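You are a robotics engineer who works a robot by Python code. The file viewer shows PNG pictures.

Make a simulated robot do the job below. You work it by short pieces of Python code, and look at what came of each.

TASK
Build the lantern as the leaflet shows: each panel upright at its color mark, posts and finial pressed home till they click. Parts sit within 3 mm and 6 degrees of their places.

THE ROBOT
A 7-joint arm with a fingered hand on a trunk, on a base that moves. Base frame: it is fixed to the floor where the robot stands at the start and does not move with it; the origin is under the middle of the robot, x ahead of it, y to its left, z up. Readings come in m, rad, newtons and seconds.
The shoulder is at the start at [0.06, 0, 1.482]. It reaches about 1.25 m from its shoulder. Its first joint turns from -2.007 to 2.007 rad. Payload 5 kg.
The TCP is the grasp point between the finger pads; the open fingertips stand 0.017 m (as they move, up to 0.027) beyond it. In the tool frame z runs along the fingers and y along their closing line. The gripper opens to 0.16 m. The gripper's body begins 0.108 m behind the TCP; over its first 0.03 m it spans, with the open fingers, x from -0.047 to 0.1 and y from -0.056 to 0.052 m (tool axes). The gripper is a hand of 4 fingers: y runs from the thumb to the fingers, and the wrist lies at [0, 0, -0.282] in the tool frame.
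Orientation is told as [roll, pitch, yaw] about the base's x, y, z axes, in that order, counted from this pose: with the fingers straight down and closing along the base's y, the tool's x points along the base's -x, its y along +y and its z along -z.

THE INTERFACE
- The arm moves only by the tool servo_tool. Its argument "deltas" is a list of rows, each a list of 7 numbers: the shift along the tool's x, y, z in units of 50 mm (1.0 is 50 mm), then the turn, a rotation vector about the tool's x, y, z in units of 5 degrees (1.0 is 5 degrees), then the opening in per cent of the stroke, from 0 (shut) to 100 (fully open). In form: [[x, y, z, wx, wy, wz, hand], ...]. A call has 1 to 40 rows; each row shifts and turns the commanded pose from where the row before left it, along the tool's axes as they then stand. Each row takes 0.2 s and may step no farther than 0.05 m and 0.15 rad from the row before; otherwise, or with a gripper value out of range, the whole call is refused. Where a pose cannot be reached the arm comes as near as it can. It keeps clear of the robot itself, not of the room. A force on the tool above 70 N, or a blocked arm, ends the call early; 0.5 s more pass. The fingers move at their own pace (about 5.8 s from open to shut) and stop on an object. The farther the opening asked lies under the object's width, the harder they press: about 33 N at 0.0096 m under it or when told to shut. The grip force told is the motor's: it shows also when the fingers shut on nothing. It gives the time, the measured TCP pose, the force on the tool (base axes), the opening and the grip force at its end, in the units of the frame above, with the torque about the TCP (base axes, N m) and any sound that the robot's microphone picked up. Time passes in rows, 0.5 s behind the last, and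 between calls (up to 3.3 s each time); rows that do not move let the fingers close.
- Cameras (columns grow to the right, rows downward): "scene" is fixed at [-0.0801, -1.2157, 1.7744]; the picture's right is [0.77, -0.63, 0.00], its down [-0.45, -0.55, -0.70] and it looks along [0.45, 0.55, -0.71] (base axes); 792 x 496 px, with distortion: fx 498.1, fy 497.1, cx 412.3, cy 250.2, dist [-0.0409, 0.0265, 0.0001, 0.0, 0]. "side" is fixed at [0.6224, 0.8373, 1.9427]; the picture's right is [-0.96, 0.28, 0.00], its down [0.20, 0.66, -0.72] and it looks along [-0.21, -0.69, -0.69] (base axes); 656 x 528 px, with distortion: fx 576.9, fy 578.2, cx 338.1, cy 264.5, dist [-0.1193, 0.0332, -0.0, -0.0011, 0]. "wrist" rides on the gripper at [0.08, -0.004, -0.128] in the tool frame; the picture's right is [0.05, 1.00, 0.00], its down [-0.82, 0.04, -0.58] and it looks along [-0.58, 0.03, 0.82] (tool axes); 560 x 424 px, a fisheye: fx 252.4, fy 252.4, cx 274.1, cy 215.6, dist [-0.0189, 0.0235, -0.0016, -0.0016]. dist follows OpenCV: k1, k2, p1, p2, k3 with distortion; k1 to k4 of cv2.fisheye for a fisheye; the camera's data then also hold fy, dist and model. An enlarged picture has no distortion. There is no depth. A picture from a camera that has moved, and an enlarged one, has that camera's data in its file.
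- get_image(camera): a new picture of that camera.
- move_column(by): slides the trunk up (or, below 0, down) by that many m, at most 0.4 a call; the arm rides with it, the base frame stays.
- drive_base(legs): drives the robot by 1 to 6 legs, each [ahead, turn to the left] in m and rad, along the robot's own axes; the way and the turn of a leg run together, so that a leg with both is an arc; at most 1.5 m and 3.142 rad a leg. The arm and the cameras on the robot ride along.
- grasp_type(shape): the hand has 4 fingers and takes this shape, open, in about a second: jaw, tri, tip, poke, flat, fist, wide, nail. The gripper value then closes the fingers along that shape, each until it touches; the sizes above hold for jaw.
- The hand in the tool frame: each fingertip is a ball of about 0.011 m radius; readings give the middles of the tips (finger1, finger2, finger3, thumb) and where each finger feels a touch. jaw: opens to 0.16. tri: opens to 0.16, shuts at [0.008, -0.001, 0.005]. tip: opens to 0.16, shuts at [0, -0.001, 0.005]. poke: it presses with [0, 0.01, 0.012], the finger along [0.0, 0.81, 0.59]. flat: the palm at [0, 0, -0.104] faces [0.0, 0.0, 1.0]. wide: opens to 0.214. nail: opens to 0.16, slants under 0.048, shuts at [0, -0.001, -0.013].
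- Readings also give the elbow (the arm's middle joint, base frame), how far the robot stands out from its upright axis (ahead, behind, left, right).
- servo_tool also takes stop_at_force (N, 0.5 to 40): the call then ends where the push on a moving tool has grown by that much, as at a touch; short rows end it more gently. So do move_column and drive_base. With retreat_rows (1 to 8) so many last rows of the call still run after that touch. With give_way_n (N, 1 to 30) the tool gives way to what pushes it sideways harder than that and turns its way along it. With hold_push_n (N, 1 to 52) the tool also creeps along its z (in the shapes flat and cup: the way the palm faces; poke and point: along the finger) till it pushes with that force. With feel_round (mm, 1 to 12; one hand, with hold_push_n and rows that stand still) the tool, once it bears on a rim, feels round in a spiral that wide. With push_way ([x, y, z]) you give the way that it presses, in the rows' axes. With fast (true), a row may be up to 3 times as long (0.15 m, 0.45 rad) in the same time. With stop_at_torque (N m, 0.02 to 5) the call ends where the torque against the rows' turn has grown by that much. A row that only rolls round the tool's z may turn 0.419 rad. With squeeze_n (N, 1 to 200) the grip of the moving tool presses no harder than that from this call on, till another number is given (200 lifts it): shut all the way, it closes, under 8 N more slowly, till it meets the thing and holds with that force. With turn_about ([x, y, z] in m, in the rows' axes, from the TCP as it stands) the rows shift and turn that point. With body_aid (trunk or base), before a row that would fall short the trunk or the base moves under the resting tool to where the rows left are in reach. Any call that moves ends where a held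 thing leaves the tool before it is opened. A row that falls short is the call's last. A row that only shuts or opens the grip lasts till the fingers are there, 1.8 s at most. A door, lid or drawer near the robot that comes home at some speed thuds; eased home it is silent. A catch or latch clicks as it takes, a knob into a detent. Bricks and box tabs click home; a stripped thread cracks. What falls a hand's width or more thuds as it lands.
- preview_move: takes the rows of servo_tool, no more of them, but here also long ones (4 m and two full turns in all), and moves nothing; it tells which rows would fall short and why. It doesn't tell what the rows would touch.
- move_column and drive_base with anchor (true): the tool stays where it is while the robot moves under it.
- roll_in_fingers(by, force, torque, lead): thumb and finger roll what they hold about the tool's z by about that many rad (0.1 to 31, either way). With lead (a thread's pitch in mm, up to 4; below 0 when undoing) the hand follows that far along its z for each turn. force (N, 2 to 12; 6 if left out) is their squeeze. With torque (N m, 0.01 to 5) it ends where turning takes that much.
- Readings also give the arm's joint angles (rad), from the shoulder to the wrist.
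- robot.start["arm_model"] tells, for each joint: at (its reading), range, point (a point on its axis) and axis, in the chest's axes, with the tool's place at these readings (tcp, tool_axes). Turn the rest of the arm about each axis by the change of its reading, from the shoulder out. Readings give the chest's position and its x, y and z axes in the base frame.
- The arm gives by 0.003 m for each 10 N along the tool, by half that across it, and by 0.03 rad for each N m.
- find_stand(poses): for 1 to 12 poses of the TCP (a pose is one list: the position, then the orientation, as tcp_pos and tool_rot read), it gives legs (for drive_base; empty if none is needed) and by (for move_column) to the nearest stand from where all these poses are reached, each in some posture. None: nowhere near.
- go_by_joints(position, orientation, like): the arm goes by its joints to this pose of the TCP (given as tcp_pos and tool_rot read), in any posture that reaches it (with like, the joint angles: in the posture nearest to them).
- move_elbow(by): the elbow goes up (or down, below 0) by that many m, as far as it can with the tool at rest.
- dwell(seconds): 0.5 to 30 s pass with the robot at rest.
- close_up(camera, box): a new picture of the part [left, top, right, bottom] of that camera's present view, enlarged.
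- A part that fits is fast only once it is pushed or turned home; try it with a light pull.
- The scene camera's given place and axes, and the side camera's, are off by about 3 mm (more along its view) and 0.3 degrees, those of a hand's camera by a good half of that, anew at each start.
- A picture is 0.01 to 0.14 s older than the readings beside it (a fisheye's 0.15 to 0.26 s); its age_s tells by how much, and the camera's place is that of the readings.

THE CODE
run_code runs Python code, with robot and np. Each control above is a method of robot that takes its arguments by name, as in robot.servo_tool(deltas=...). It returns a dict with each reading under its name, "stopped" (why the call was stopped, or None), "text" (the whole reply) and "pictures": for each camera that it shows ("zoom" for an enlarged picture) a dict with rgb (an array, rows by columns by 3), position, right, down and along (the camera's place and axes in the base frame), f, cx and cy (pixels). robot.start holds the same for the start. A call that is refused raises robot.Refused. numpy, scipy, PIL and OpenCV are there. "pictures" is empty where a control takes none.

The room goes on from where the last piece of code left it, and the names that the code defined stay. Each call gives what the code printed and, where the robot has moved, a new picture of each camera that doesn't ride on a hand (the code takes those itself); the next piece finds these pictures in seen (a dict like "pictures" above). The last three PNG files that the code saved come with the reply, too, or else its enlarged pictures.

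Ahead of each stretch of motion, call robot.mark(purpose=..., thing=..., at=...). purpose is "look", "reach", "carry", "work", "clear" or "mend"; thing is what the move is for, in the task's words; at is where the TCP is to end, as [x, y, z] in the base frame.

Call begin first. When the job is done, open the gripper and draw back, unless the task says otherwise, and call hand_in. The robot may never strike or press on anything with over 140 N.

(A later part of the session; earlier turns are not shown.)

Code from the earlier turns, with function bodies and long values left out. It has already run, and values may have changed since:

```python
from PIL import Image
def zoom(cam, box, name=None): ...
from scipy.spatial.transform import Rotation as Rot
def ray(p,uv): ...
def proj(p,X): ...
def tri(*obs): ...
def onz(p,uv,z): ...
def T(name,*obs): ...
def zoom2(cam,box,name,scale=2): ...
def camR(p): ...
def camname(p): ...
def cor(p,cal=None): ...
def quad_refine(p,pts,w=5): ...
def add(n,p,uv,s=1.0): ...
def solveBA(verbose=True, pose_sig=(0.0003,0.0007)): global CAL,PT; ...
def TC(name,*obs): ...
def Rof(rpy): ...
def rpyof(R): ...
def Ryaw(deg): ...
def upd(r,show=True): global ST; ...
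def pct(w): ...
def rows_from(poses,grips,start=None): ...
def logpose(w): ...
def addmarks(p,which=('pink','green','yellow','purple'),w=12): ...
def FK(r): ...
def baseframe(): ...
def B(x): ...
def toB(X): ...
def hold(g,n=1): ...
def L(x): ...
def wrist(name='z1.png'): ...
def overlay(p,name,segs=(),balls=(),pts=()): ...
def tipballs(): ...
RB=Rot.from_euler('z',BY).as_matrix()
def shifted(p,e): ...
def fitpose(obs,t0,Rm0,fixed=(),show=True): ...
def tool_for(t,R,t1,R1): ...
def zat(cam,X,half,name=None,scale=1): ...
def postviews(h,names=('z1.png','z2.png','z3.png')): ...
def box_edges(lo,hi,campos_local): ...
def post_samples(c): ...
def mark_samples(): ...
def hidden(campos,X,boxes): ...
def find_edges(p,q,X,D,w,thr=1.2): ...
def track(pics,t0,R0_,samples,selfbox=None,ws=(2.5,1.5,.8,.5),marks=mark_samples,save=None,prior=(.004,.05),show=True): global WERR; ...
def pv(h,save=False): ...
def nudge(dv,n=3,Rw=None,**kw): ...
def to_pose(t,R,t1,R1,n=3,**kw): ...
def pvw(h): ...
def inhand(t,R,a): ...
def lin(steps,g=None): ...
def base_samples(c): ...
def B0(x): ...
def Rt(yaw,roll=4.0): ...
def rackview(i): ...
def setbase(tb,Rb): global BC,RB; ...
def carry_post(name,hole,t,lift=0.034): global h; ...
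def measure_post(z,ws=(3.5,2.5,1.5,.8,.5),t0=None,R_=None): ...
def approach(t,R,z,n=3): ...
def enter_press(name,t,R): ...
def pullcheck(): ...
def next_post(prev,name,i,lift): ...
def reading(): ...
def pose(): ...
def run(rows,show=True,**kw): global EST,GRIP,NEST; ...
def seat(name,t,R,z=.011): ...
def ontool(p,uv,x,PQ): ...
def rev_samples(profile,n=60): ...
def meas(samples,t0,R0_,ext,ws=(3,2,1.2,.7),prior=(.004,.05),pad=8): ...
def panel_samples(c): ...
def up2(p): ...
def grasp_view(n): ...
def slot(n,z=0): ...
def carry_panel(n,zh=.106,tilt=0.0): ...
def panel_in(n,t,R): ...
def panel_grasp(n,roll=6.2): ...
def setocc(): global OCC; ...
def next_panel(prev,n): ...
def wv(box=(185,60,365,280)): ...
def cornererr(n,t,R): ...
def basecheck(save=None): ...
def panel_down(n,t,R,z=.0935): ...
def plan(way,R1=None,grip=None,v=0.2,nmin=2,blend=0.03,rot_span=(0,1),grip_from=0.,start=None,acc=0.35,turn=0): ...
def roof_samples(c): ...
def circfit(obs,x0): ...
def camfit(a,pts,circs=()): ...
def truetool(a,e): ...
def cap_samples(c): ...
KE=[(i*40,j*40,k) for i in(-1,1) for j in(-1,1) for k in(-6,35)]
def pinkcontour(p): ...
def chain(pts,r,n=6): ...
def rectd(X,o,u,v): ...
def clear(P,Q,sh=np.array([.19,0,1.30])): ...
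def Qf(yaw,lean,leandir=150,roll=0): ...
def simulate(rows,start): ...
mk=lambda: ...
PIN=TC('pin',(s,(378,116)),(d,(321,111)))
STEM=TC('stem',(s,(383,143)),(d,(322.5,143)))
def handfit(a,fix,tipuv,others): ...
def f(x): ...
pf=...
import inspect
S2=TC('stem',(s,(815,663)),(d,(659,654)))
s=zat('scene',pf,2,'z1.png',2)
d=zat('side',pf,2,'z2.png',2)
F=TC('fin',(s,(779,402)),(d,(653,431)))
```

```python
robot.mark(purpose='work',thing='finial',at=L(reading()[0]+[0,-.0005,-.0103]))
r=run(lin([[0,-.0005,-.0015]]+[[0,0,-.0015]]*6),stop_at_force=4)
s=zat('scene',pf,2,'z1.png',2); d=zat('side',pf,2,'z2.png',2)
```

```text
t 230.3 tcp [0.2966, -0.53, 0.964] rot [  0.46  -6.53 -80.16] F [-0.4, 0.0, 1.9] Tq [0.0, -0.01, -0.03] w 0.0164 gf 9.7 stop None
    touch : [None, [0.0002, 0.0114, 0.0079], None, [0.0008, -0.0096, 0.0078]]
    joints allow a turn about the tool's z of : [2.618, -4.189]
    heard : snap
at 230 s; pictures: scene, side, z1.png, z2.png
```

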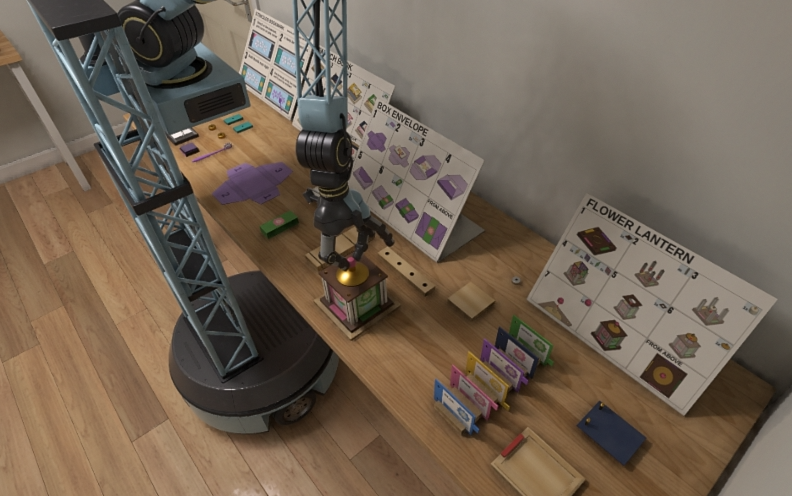

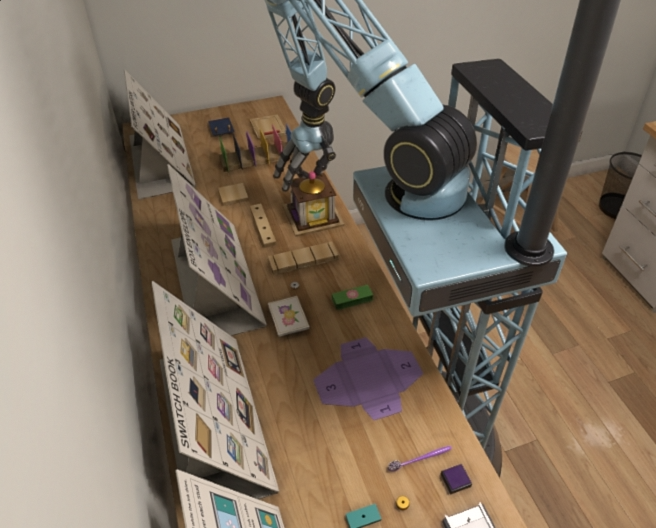

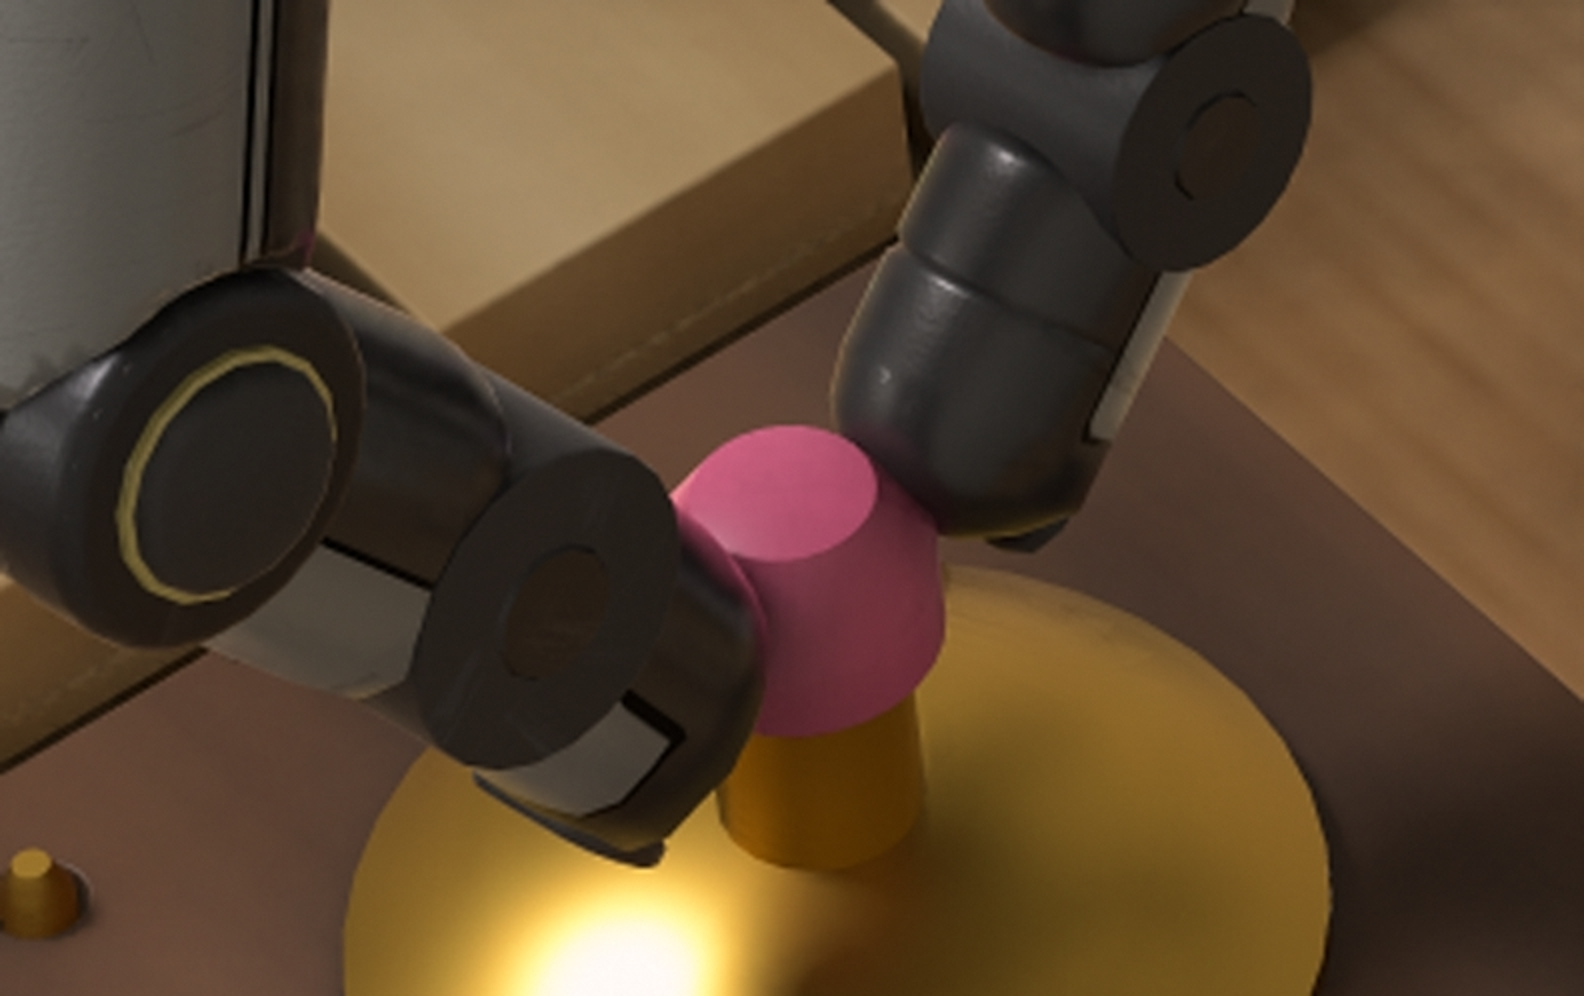

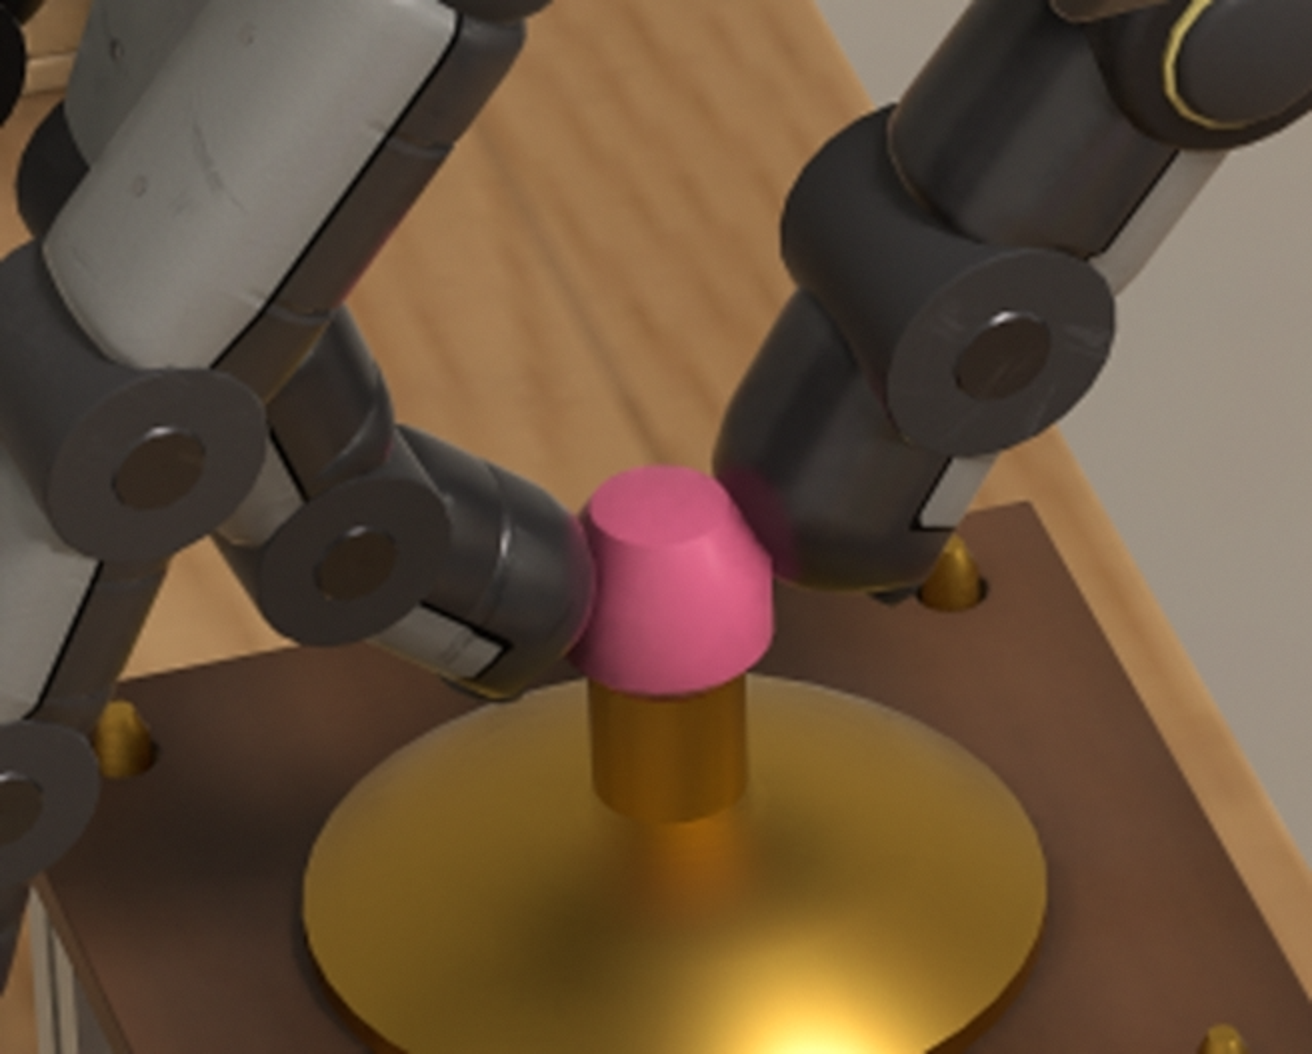

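```python
F=TC('fin',(s,(788,493)),(d,(657,506)))
print((F-STEM)*1000)
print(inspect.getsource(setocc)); print(KE)
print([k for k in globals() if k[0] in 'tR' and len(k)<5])
s_before,d_before=s,d
```

```text
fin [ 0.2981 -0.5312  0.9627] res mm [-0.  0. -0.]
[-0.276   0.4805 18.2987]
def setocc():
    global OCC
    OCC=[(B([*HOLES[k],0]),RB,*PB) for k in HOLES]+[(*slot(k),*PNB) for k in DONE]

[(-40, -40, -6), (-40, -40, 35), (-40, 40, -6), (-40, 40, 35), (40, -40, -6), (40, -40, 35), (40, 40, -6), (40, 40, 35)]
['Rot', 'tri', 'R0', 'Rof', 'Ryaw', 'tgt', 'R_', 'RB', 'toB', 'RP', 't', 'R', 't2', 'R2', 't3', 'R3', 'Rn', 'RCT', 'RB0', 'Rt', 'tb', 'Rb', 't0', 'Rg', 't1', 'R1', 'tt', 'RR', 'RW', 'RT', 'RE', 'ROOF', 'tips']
at 230 s; pictures: none, as the robot has not moved
```

```python
robot.mark(purpose='work',thing='finial',at=L(reading()[0]+[0,0,-.001]))
r=run(lin([[0,0,-.001]]*3),stop_at_force=8)
s=zat('scene',pf,2,'z1.png',2); d=zat('side',pf,2,'z2.png',2)
```

```text
t 231.1 tcp [0.2967, -0.5304, 0.9647] rot [  0.46  -6.53 -80.16] F [-0.4, 0.3, 6.7] Tq [0.01, 0.01, 0.0] w 0.0168 gf 9.8 stop None
    touch : [None, [0.0006, 0.0109, 0.0089], None, [0.0012, -0.0099, 0.0078]]
    joints allow a turn about the tool's z of : [2.618, -4.189]
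at 231 s; pictures: scene, side, z1.png, z2.png
```

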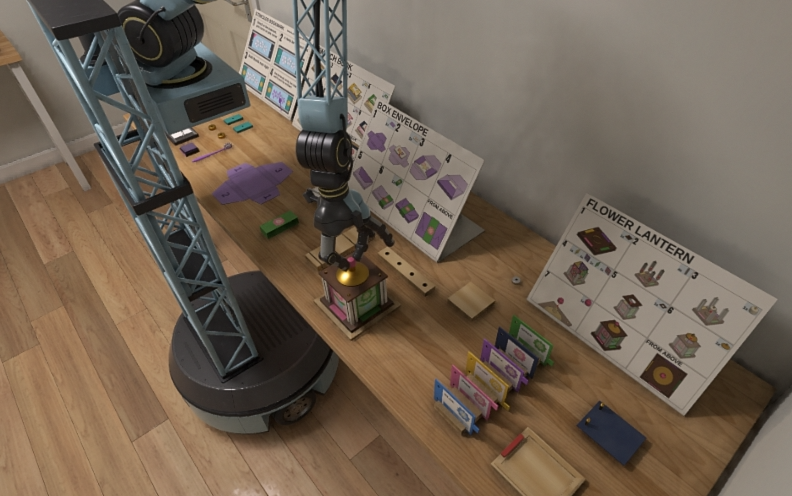

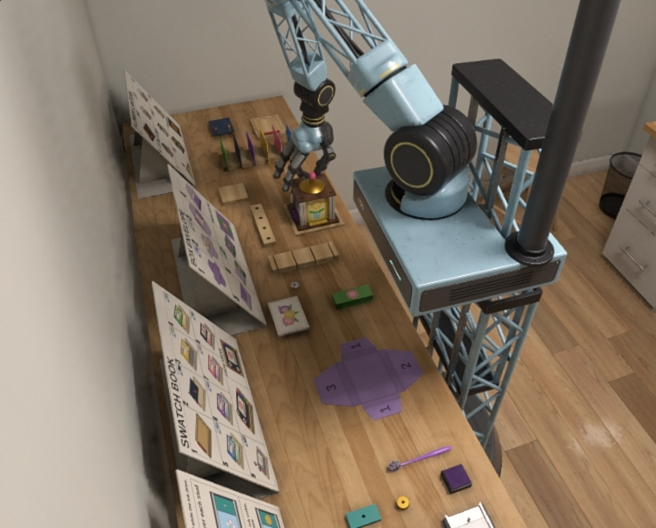

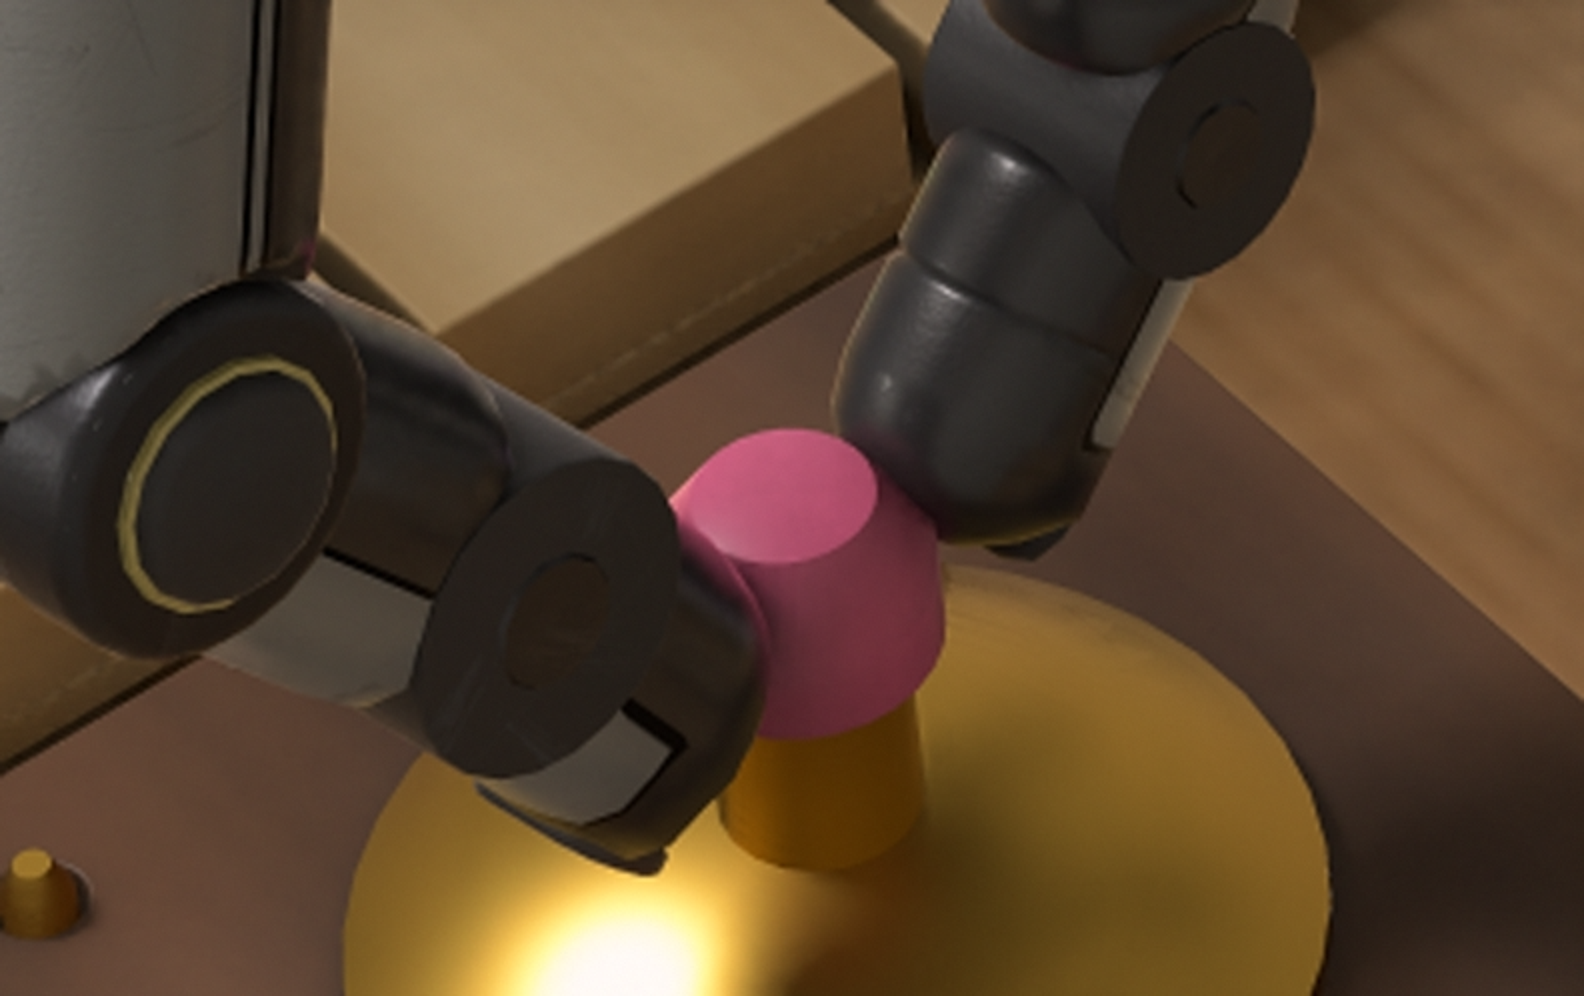

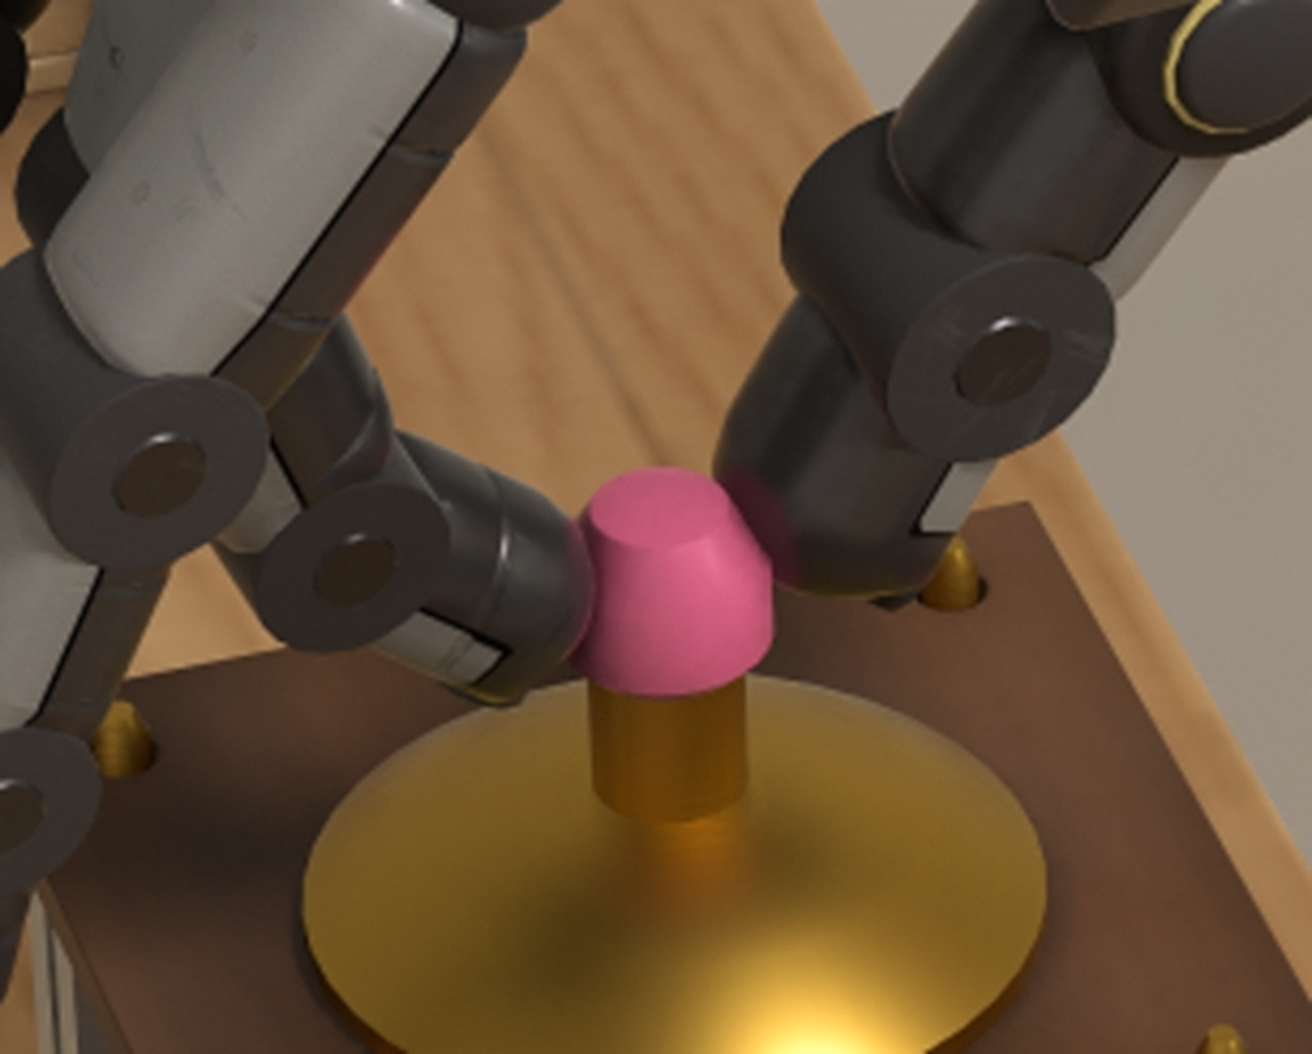

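```python
robot.mark(purpose='work',thing='finial',at=L(reading()[0]+[0,0,.002]))
r=run(lin([[0,0,.002],[0,0,.002],[0,0,.0012]]))
s=zat('scene',pf,2,'z1.png',2); d=zat('side',pf,2,'z2.png',2)
```

```text
t 231.9 tcp [0.299, -0.5312, 0.9669] rot [  0.46  -6.42 -80.04] F [-0.5, 0.0, 0.1] Tq [0.01, 0.0, 0.01] w 0.0168 gf 9.7 stop None
    touch : [None, [0.0002, 0.0109, 0.008], None, [0.001, -0.0106, 0.009]]
    joints allow a turn about the tool's z of : [2.618, -4.189]
at 232 s; pictures: scene, side, z1.png, z2.png
```

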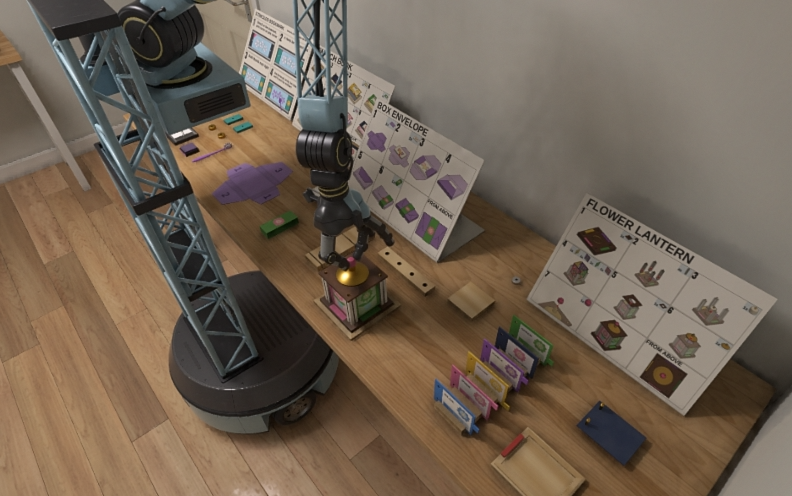

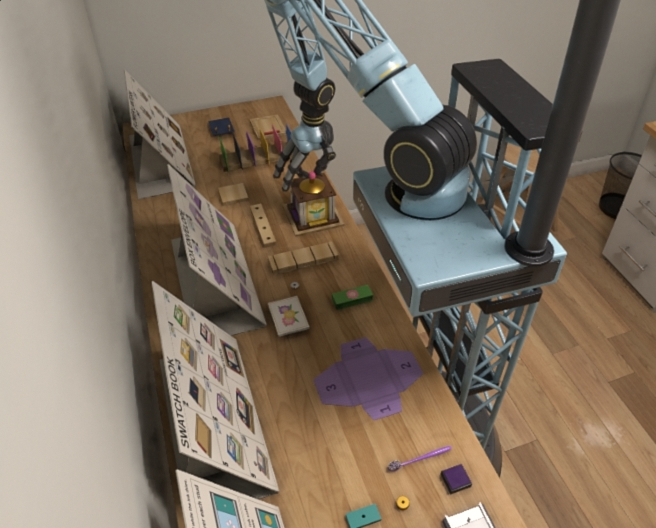

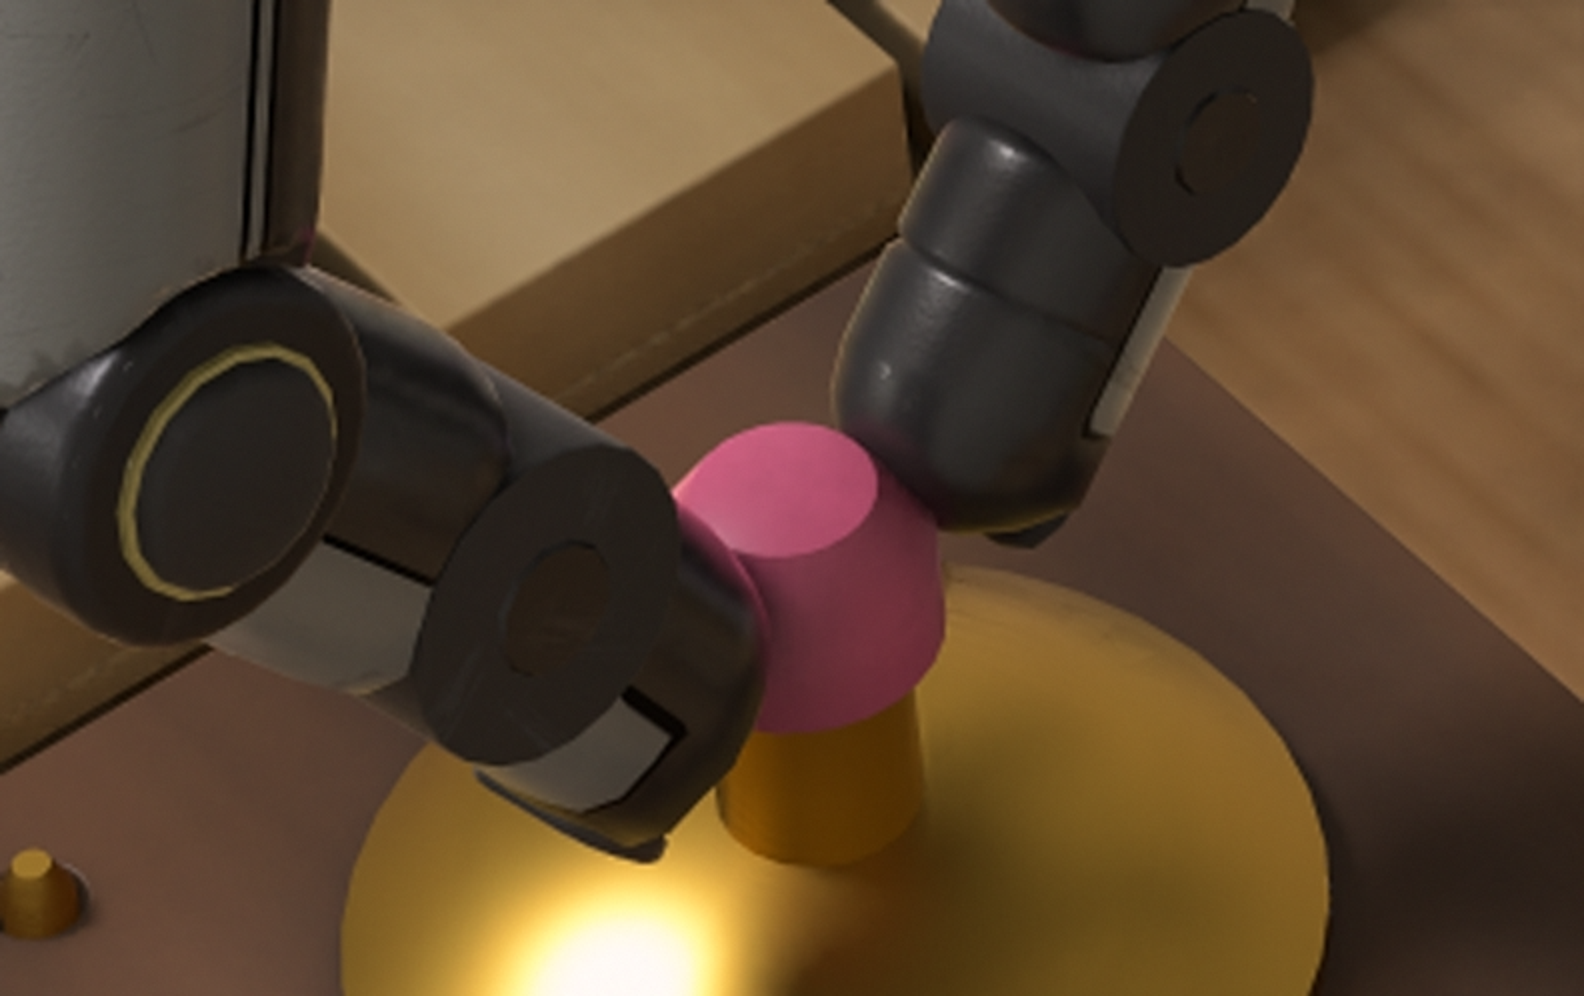

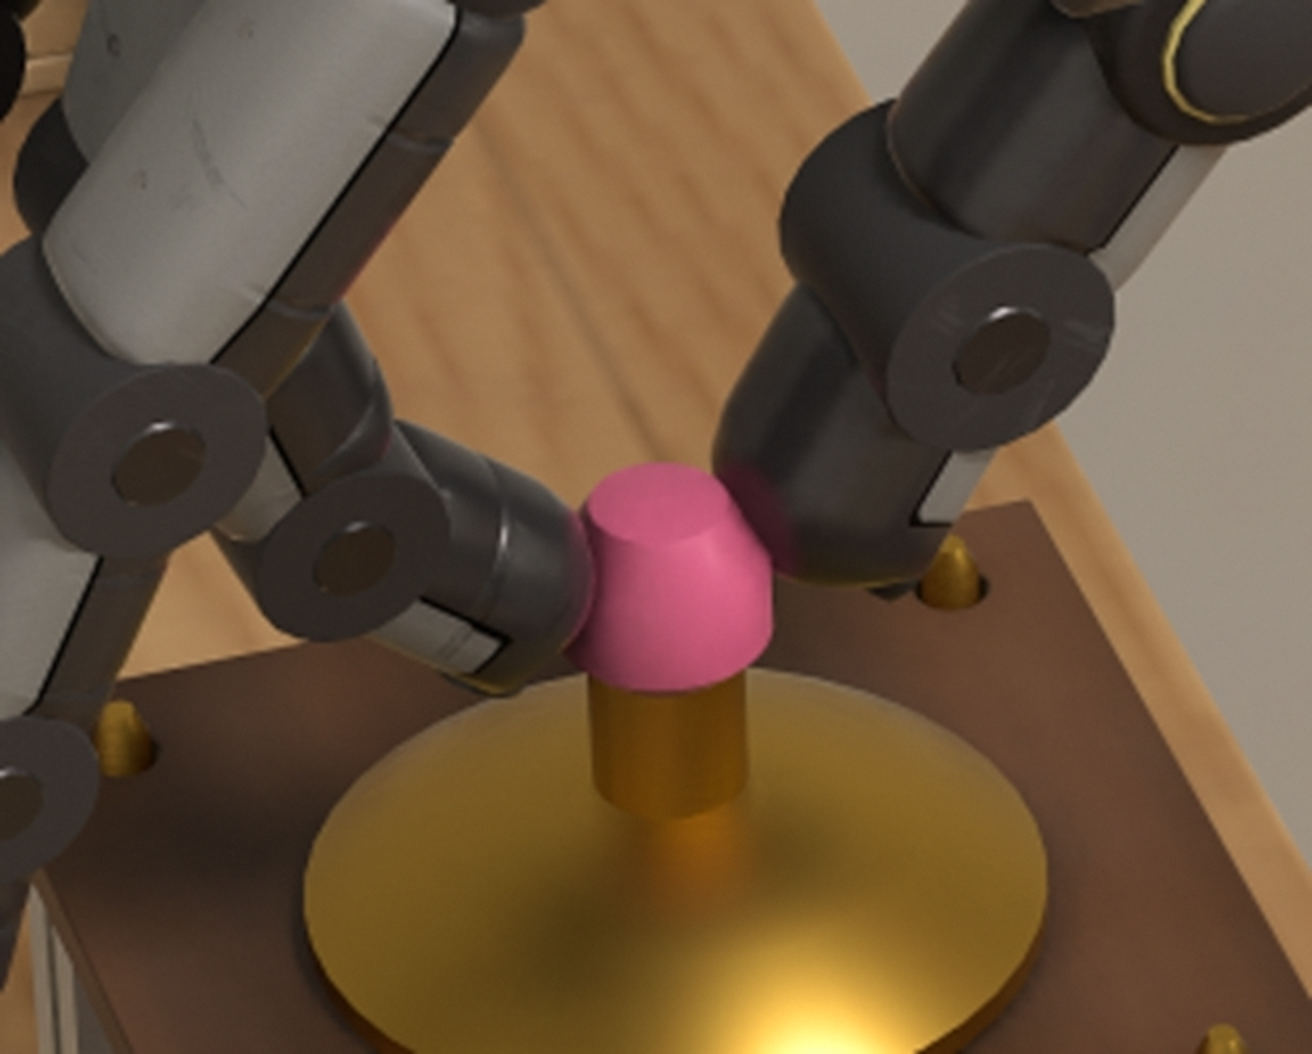

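```python
import cv2
def shift(A,Bm,box):
    l,t_,r_,b=box
    ga=cv2.cvtColor(np.ascontiguousarray(A['rgb']),cv2.COLOR_RGB2GRAY).astype(np.float32); gb=cv2.cvtColor(np.ascontiguousarray(Bm['rgb']),cv2.COLOR_RGB2GRAY).astype(np.float32)
    m=cv2.matchTemplate(gb[t_-15:b+15,l-15:r_+15],ga[t_:b,l:r_],cv2.TM_CCOEFF_NORMED); y,x=np.unravel_index(m.argmax(),m.shape)
    return x-15,y-15,round(float(m.max()),3)
print(s['rgb'].shape)
for n,bx in dict(fin_top=(730,420,830,580),fin_low=(770,680,950,750),stem_foot=(715,800,935,885),cap_far=(980,555,1250,700),roofpin=(16,840,100,945)).items(): print('scene',n,shift(s_before,s,bx))
for n,bx in dict(fin_top=(600,455,710,560),fin_low=(590,660,780,705),stem_foot=(585,770,755,835),cap_far=(790,660,1050,860),roofpin=(80,690,170,790)).items(): print('side',n,shift(d_before,d,bx))
```

```text
(996, 1584, 3)
scene fin_top (np.int64(2), np.int64(-3), 0.993)
scene fin_low (np.int64(0), np.int64(-2), 0.997)
scene stem_foot (np.int64(-1), np.int64(-4), 0.999)
scene cap_far (np.int64(0), np.int64(0), 0.999)
scene roofpin (np.int64(0), np.int64(0), 0.994)
side fin_top (np.int64(-1), np.int64(-2), 0.993)
side fin_low (np.int64(1), np.int64(-4), 0.978)
side stem_foot (np.int64(0), np.int64(-5), 0.985)
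side cap_far (np.int64(1), np.int64(-7), 0.995)
side roofpin (np.int64(0), np.int64(-1), 0.991)
at 232 s; pictures: none, as the robot has not moved
```

```python
p=reading()[0]
robot.mark(purpose='work',thing='finial',at=L(p+[0,0,-.0008]))
r=run(lin([[0,0,-.0008]]))
end=np.array([0.30,-0.53,1.10])
robot.mark(purpose='clear',thing='finial',at=L(end))
r=run(hold(pct(0.038),1))
if r['gripper_width' if 'gripper_width' in r else [k for k in r if 'open' in k or 'width' in k][0]]>0.03:
    rows=lin([[0,0,.006],[0,0,.014],[0,0,.024],[0,0,.03],[0,0,.03],[0,0,.02],[0,0,.01]])
    print(robot.preview_move(deltas=rows)['text'][:300])
    r=run(rows)
pl=[B([x,y,z]) for x in(-70,70) for y in(-70,70) for z in(-17,150)]
print(pl[0],pl[-1])
```

```text
t 232.3 tcp [0.2991, -0.5313, 0.9668] rot [  0.57  -6.47 -80.21] F [0.1, -0.4, 0.2] Tq [0.01, -0.03, -0.03] w 0.0168 gf 9.8 stop None
    touch : [None, [0.0, 0.0106, 0.0074], None, [0.001, -0.011, 0.0081]]
    joints allow a turn about the tool's z of : [2.618, -4.189]
t 234.0 tcp [0.299, -0.5314, 0.9667] rot [  0.57  -6.47 -80.21] F [-0.7, 0.3, 0.2] Tq [0.02, 0.04, 0.01] w 0.0391 gf 0.1 stop None
    mean force : [0.09, 0.14, -0.07]
    joints allow a turn about the tool's z of : [2.618, -4.189]
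every row is in reach
fingertips at the last pose, as now bent (base frame): [[0.415, -0.478, 1.113], [0.327, -0.526, 1.094], [0.421, -0.537, 1.117], [0.267, -0.536, 1.096]]
t 235.8 tcp [0.2951, -0.5312, 1.0994] rot [  0.69  -6.65 -80.04] F [0.4, -0.5, -0.4] Tq [0.0, 0.0, 0.01] w 0.0391 gf 0.1 stop None
    joints allow a turn about the tool's z of : [2.443, -4.189]
[-66.568  -73.5306 -16.1831] [ 67.1652  72.4674 150.8169]
at 236 s; pictures: scene, side
```

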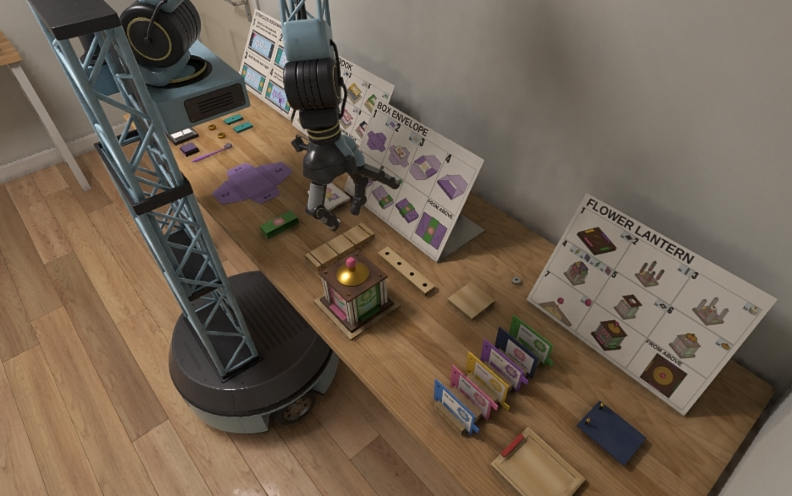

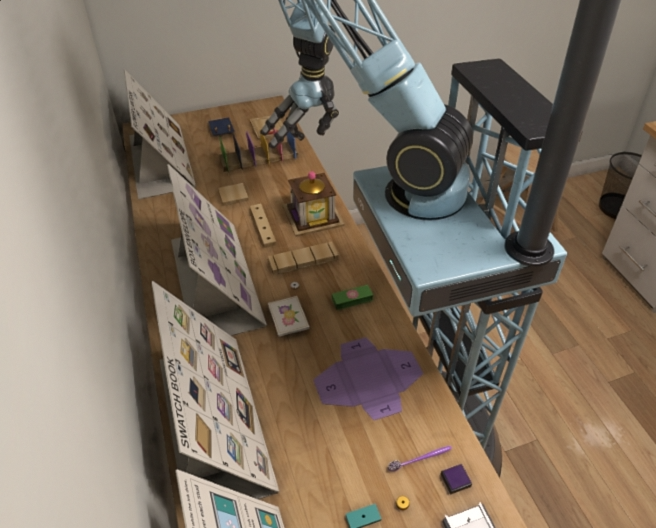

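```python
pl=[B([x,y,z]) for x in(-.07,.07) for y in(-.07,.07) for z in(-.017,.135)]
s=zat('scene',pl,2,'z1.png',2); d=zat('side',pl,2,'z2.png',2)
l=zoom2('scene',[525,190,780,418],'z3.png',2)
```

```text
at 236 s; pictures: z1.png, z2.png, z3.png
```

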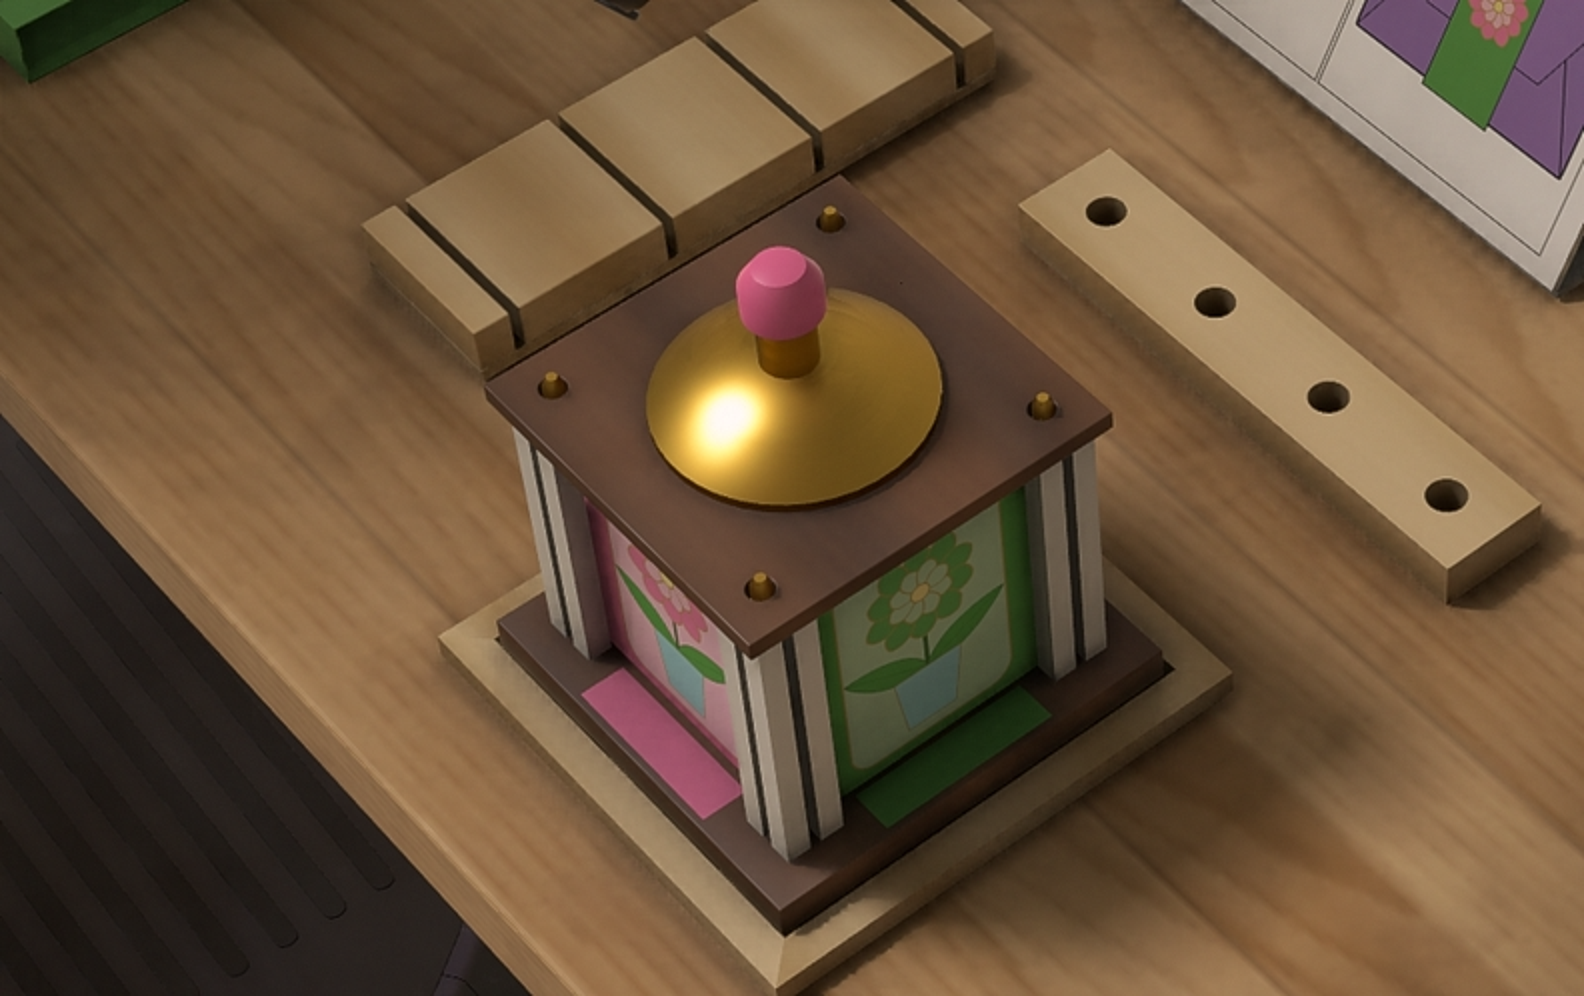

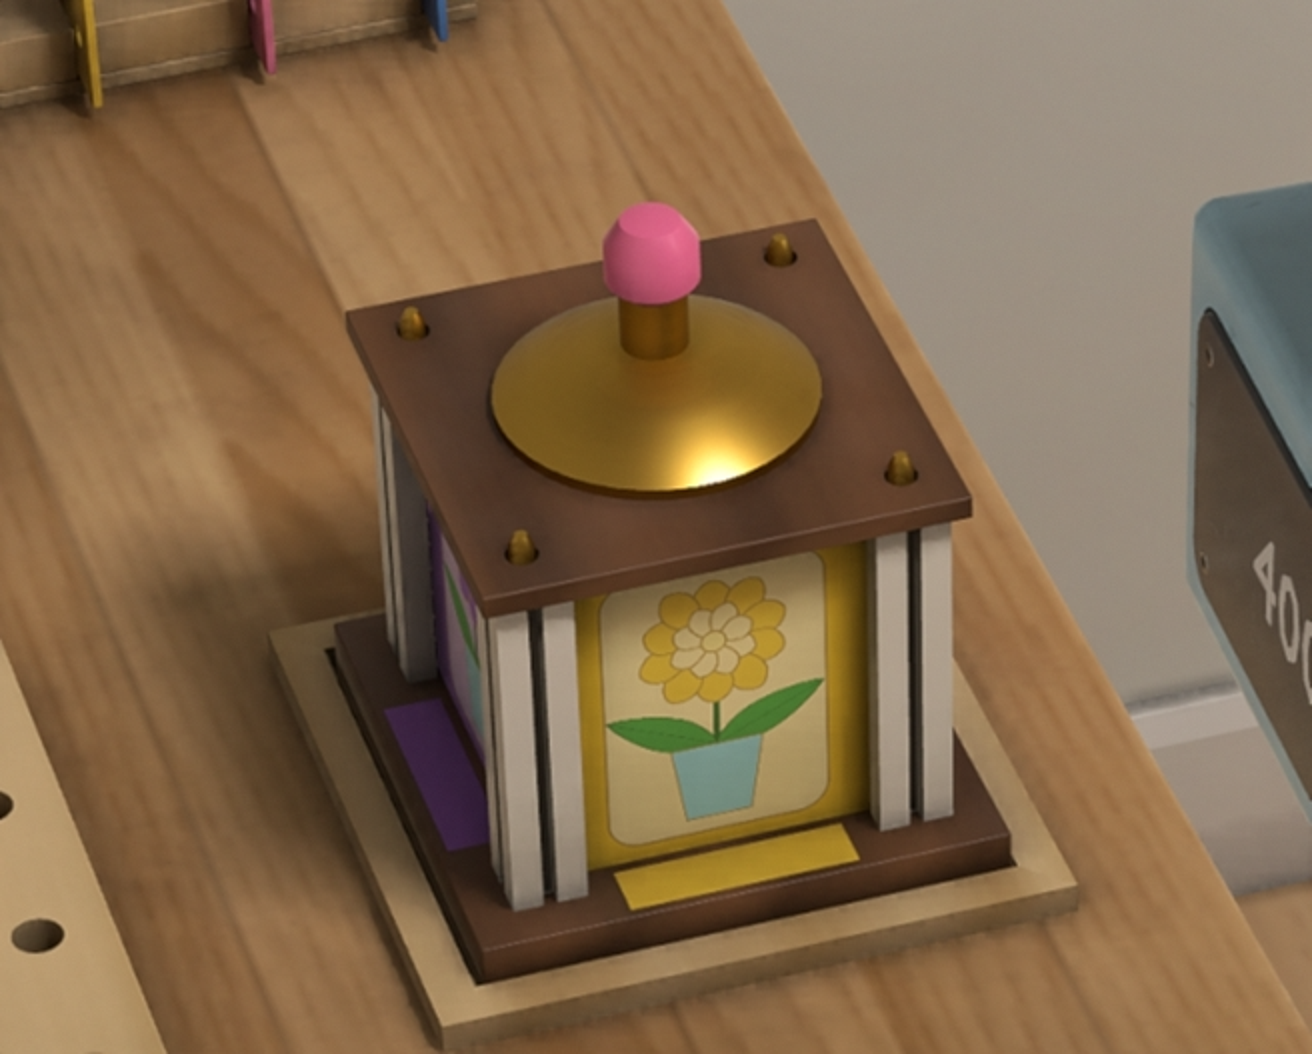

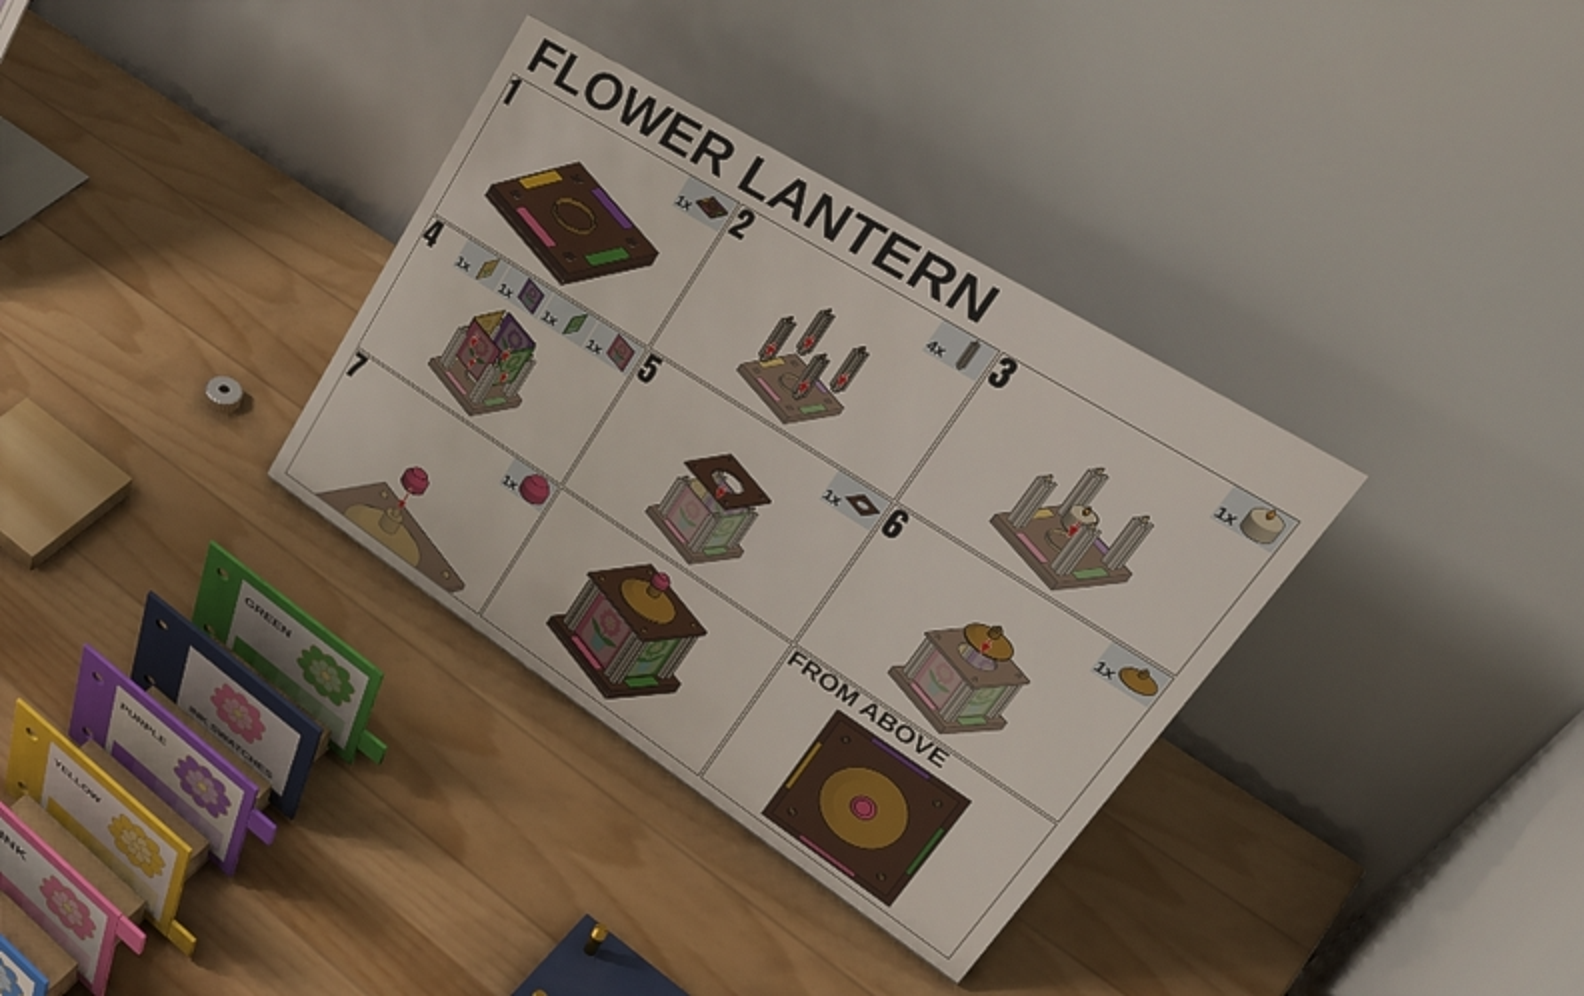

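```python
F=TC('fin',(s,(778,266)),(d,(650,220))); print('finial top in base frame mm',np.round(toB(F)*1000,1))
ang=lambda R:np.round(np.degrees(Rot.from_matrix(RB.T@R).as_rotvec()),2)
rc=[TC('roof corner',(s,a_),(d,b_)) for a_,b_ in [((841,176),(484,601)),((1112,414),(347,313)),((750,645),(815,219)),((486,386),(971,499))]]
print(np.round([toB(c)*1000 for c in rc],1))
st={k:v['rgb'] for k,v in robot.start['pictures'].items()}
for k,n in(('scene','z1.png'),('side','z2.png')):
    now=robot.get_image(camera=k)['pictures'][k]['rgb']
    Image.fromarray(np.hstack([st[k],now]).astype(np.uint8)).save(n)
Image.fromarray(robot.get_image(camera='wrist')['pictures']['wrist']['rgb']).save('z3.png')
```

```text
fin [ 0.2981 -0.5313  0.9628] res mm [ 0. -0.  0.]
finial top in base frame mm [ -0.5   0.3 145.8]
roof corner [ 0.3541 -0.4709  0.9118] res mm [-0.1  0.  -0. ]
roof corner [ 0.3587 -0.5862  0.9118] res mm [-0.  0. -0.]
roof corner [ 0.2438 -0.5909  0.9124] res mm [-0.  0. -0.]
roof corner [ 0.239  -0.4759  0.9119] res mm [-0.1  0.  -0. ]
[[ 58.1  58.3  94.9]
 [ 57.7 -57.2  94.9]
 [-57.4 -56.8  95.4]
 [-57.   58.3  94.9]]
at 236 s; pictures: z1.png, z2.png, z3.png
```

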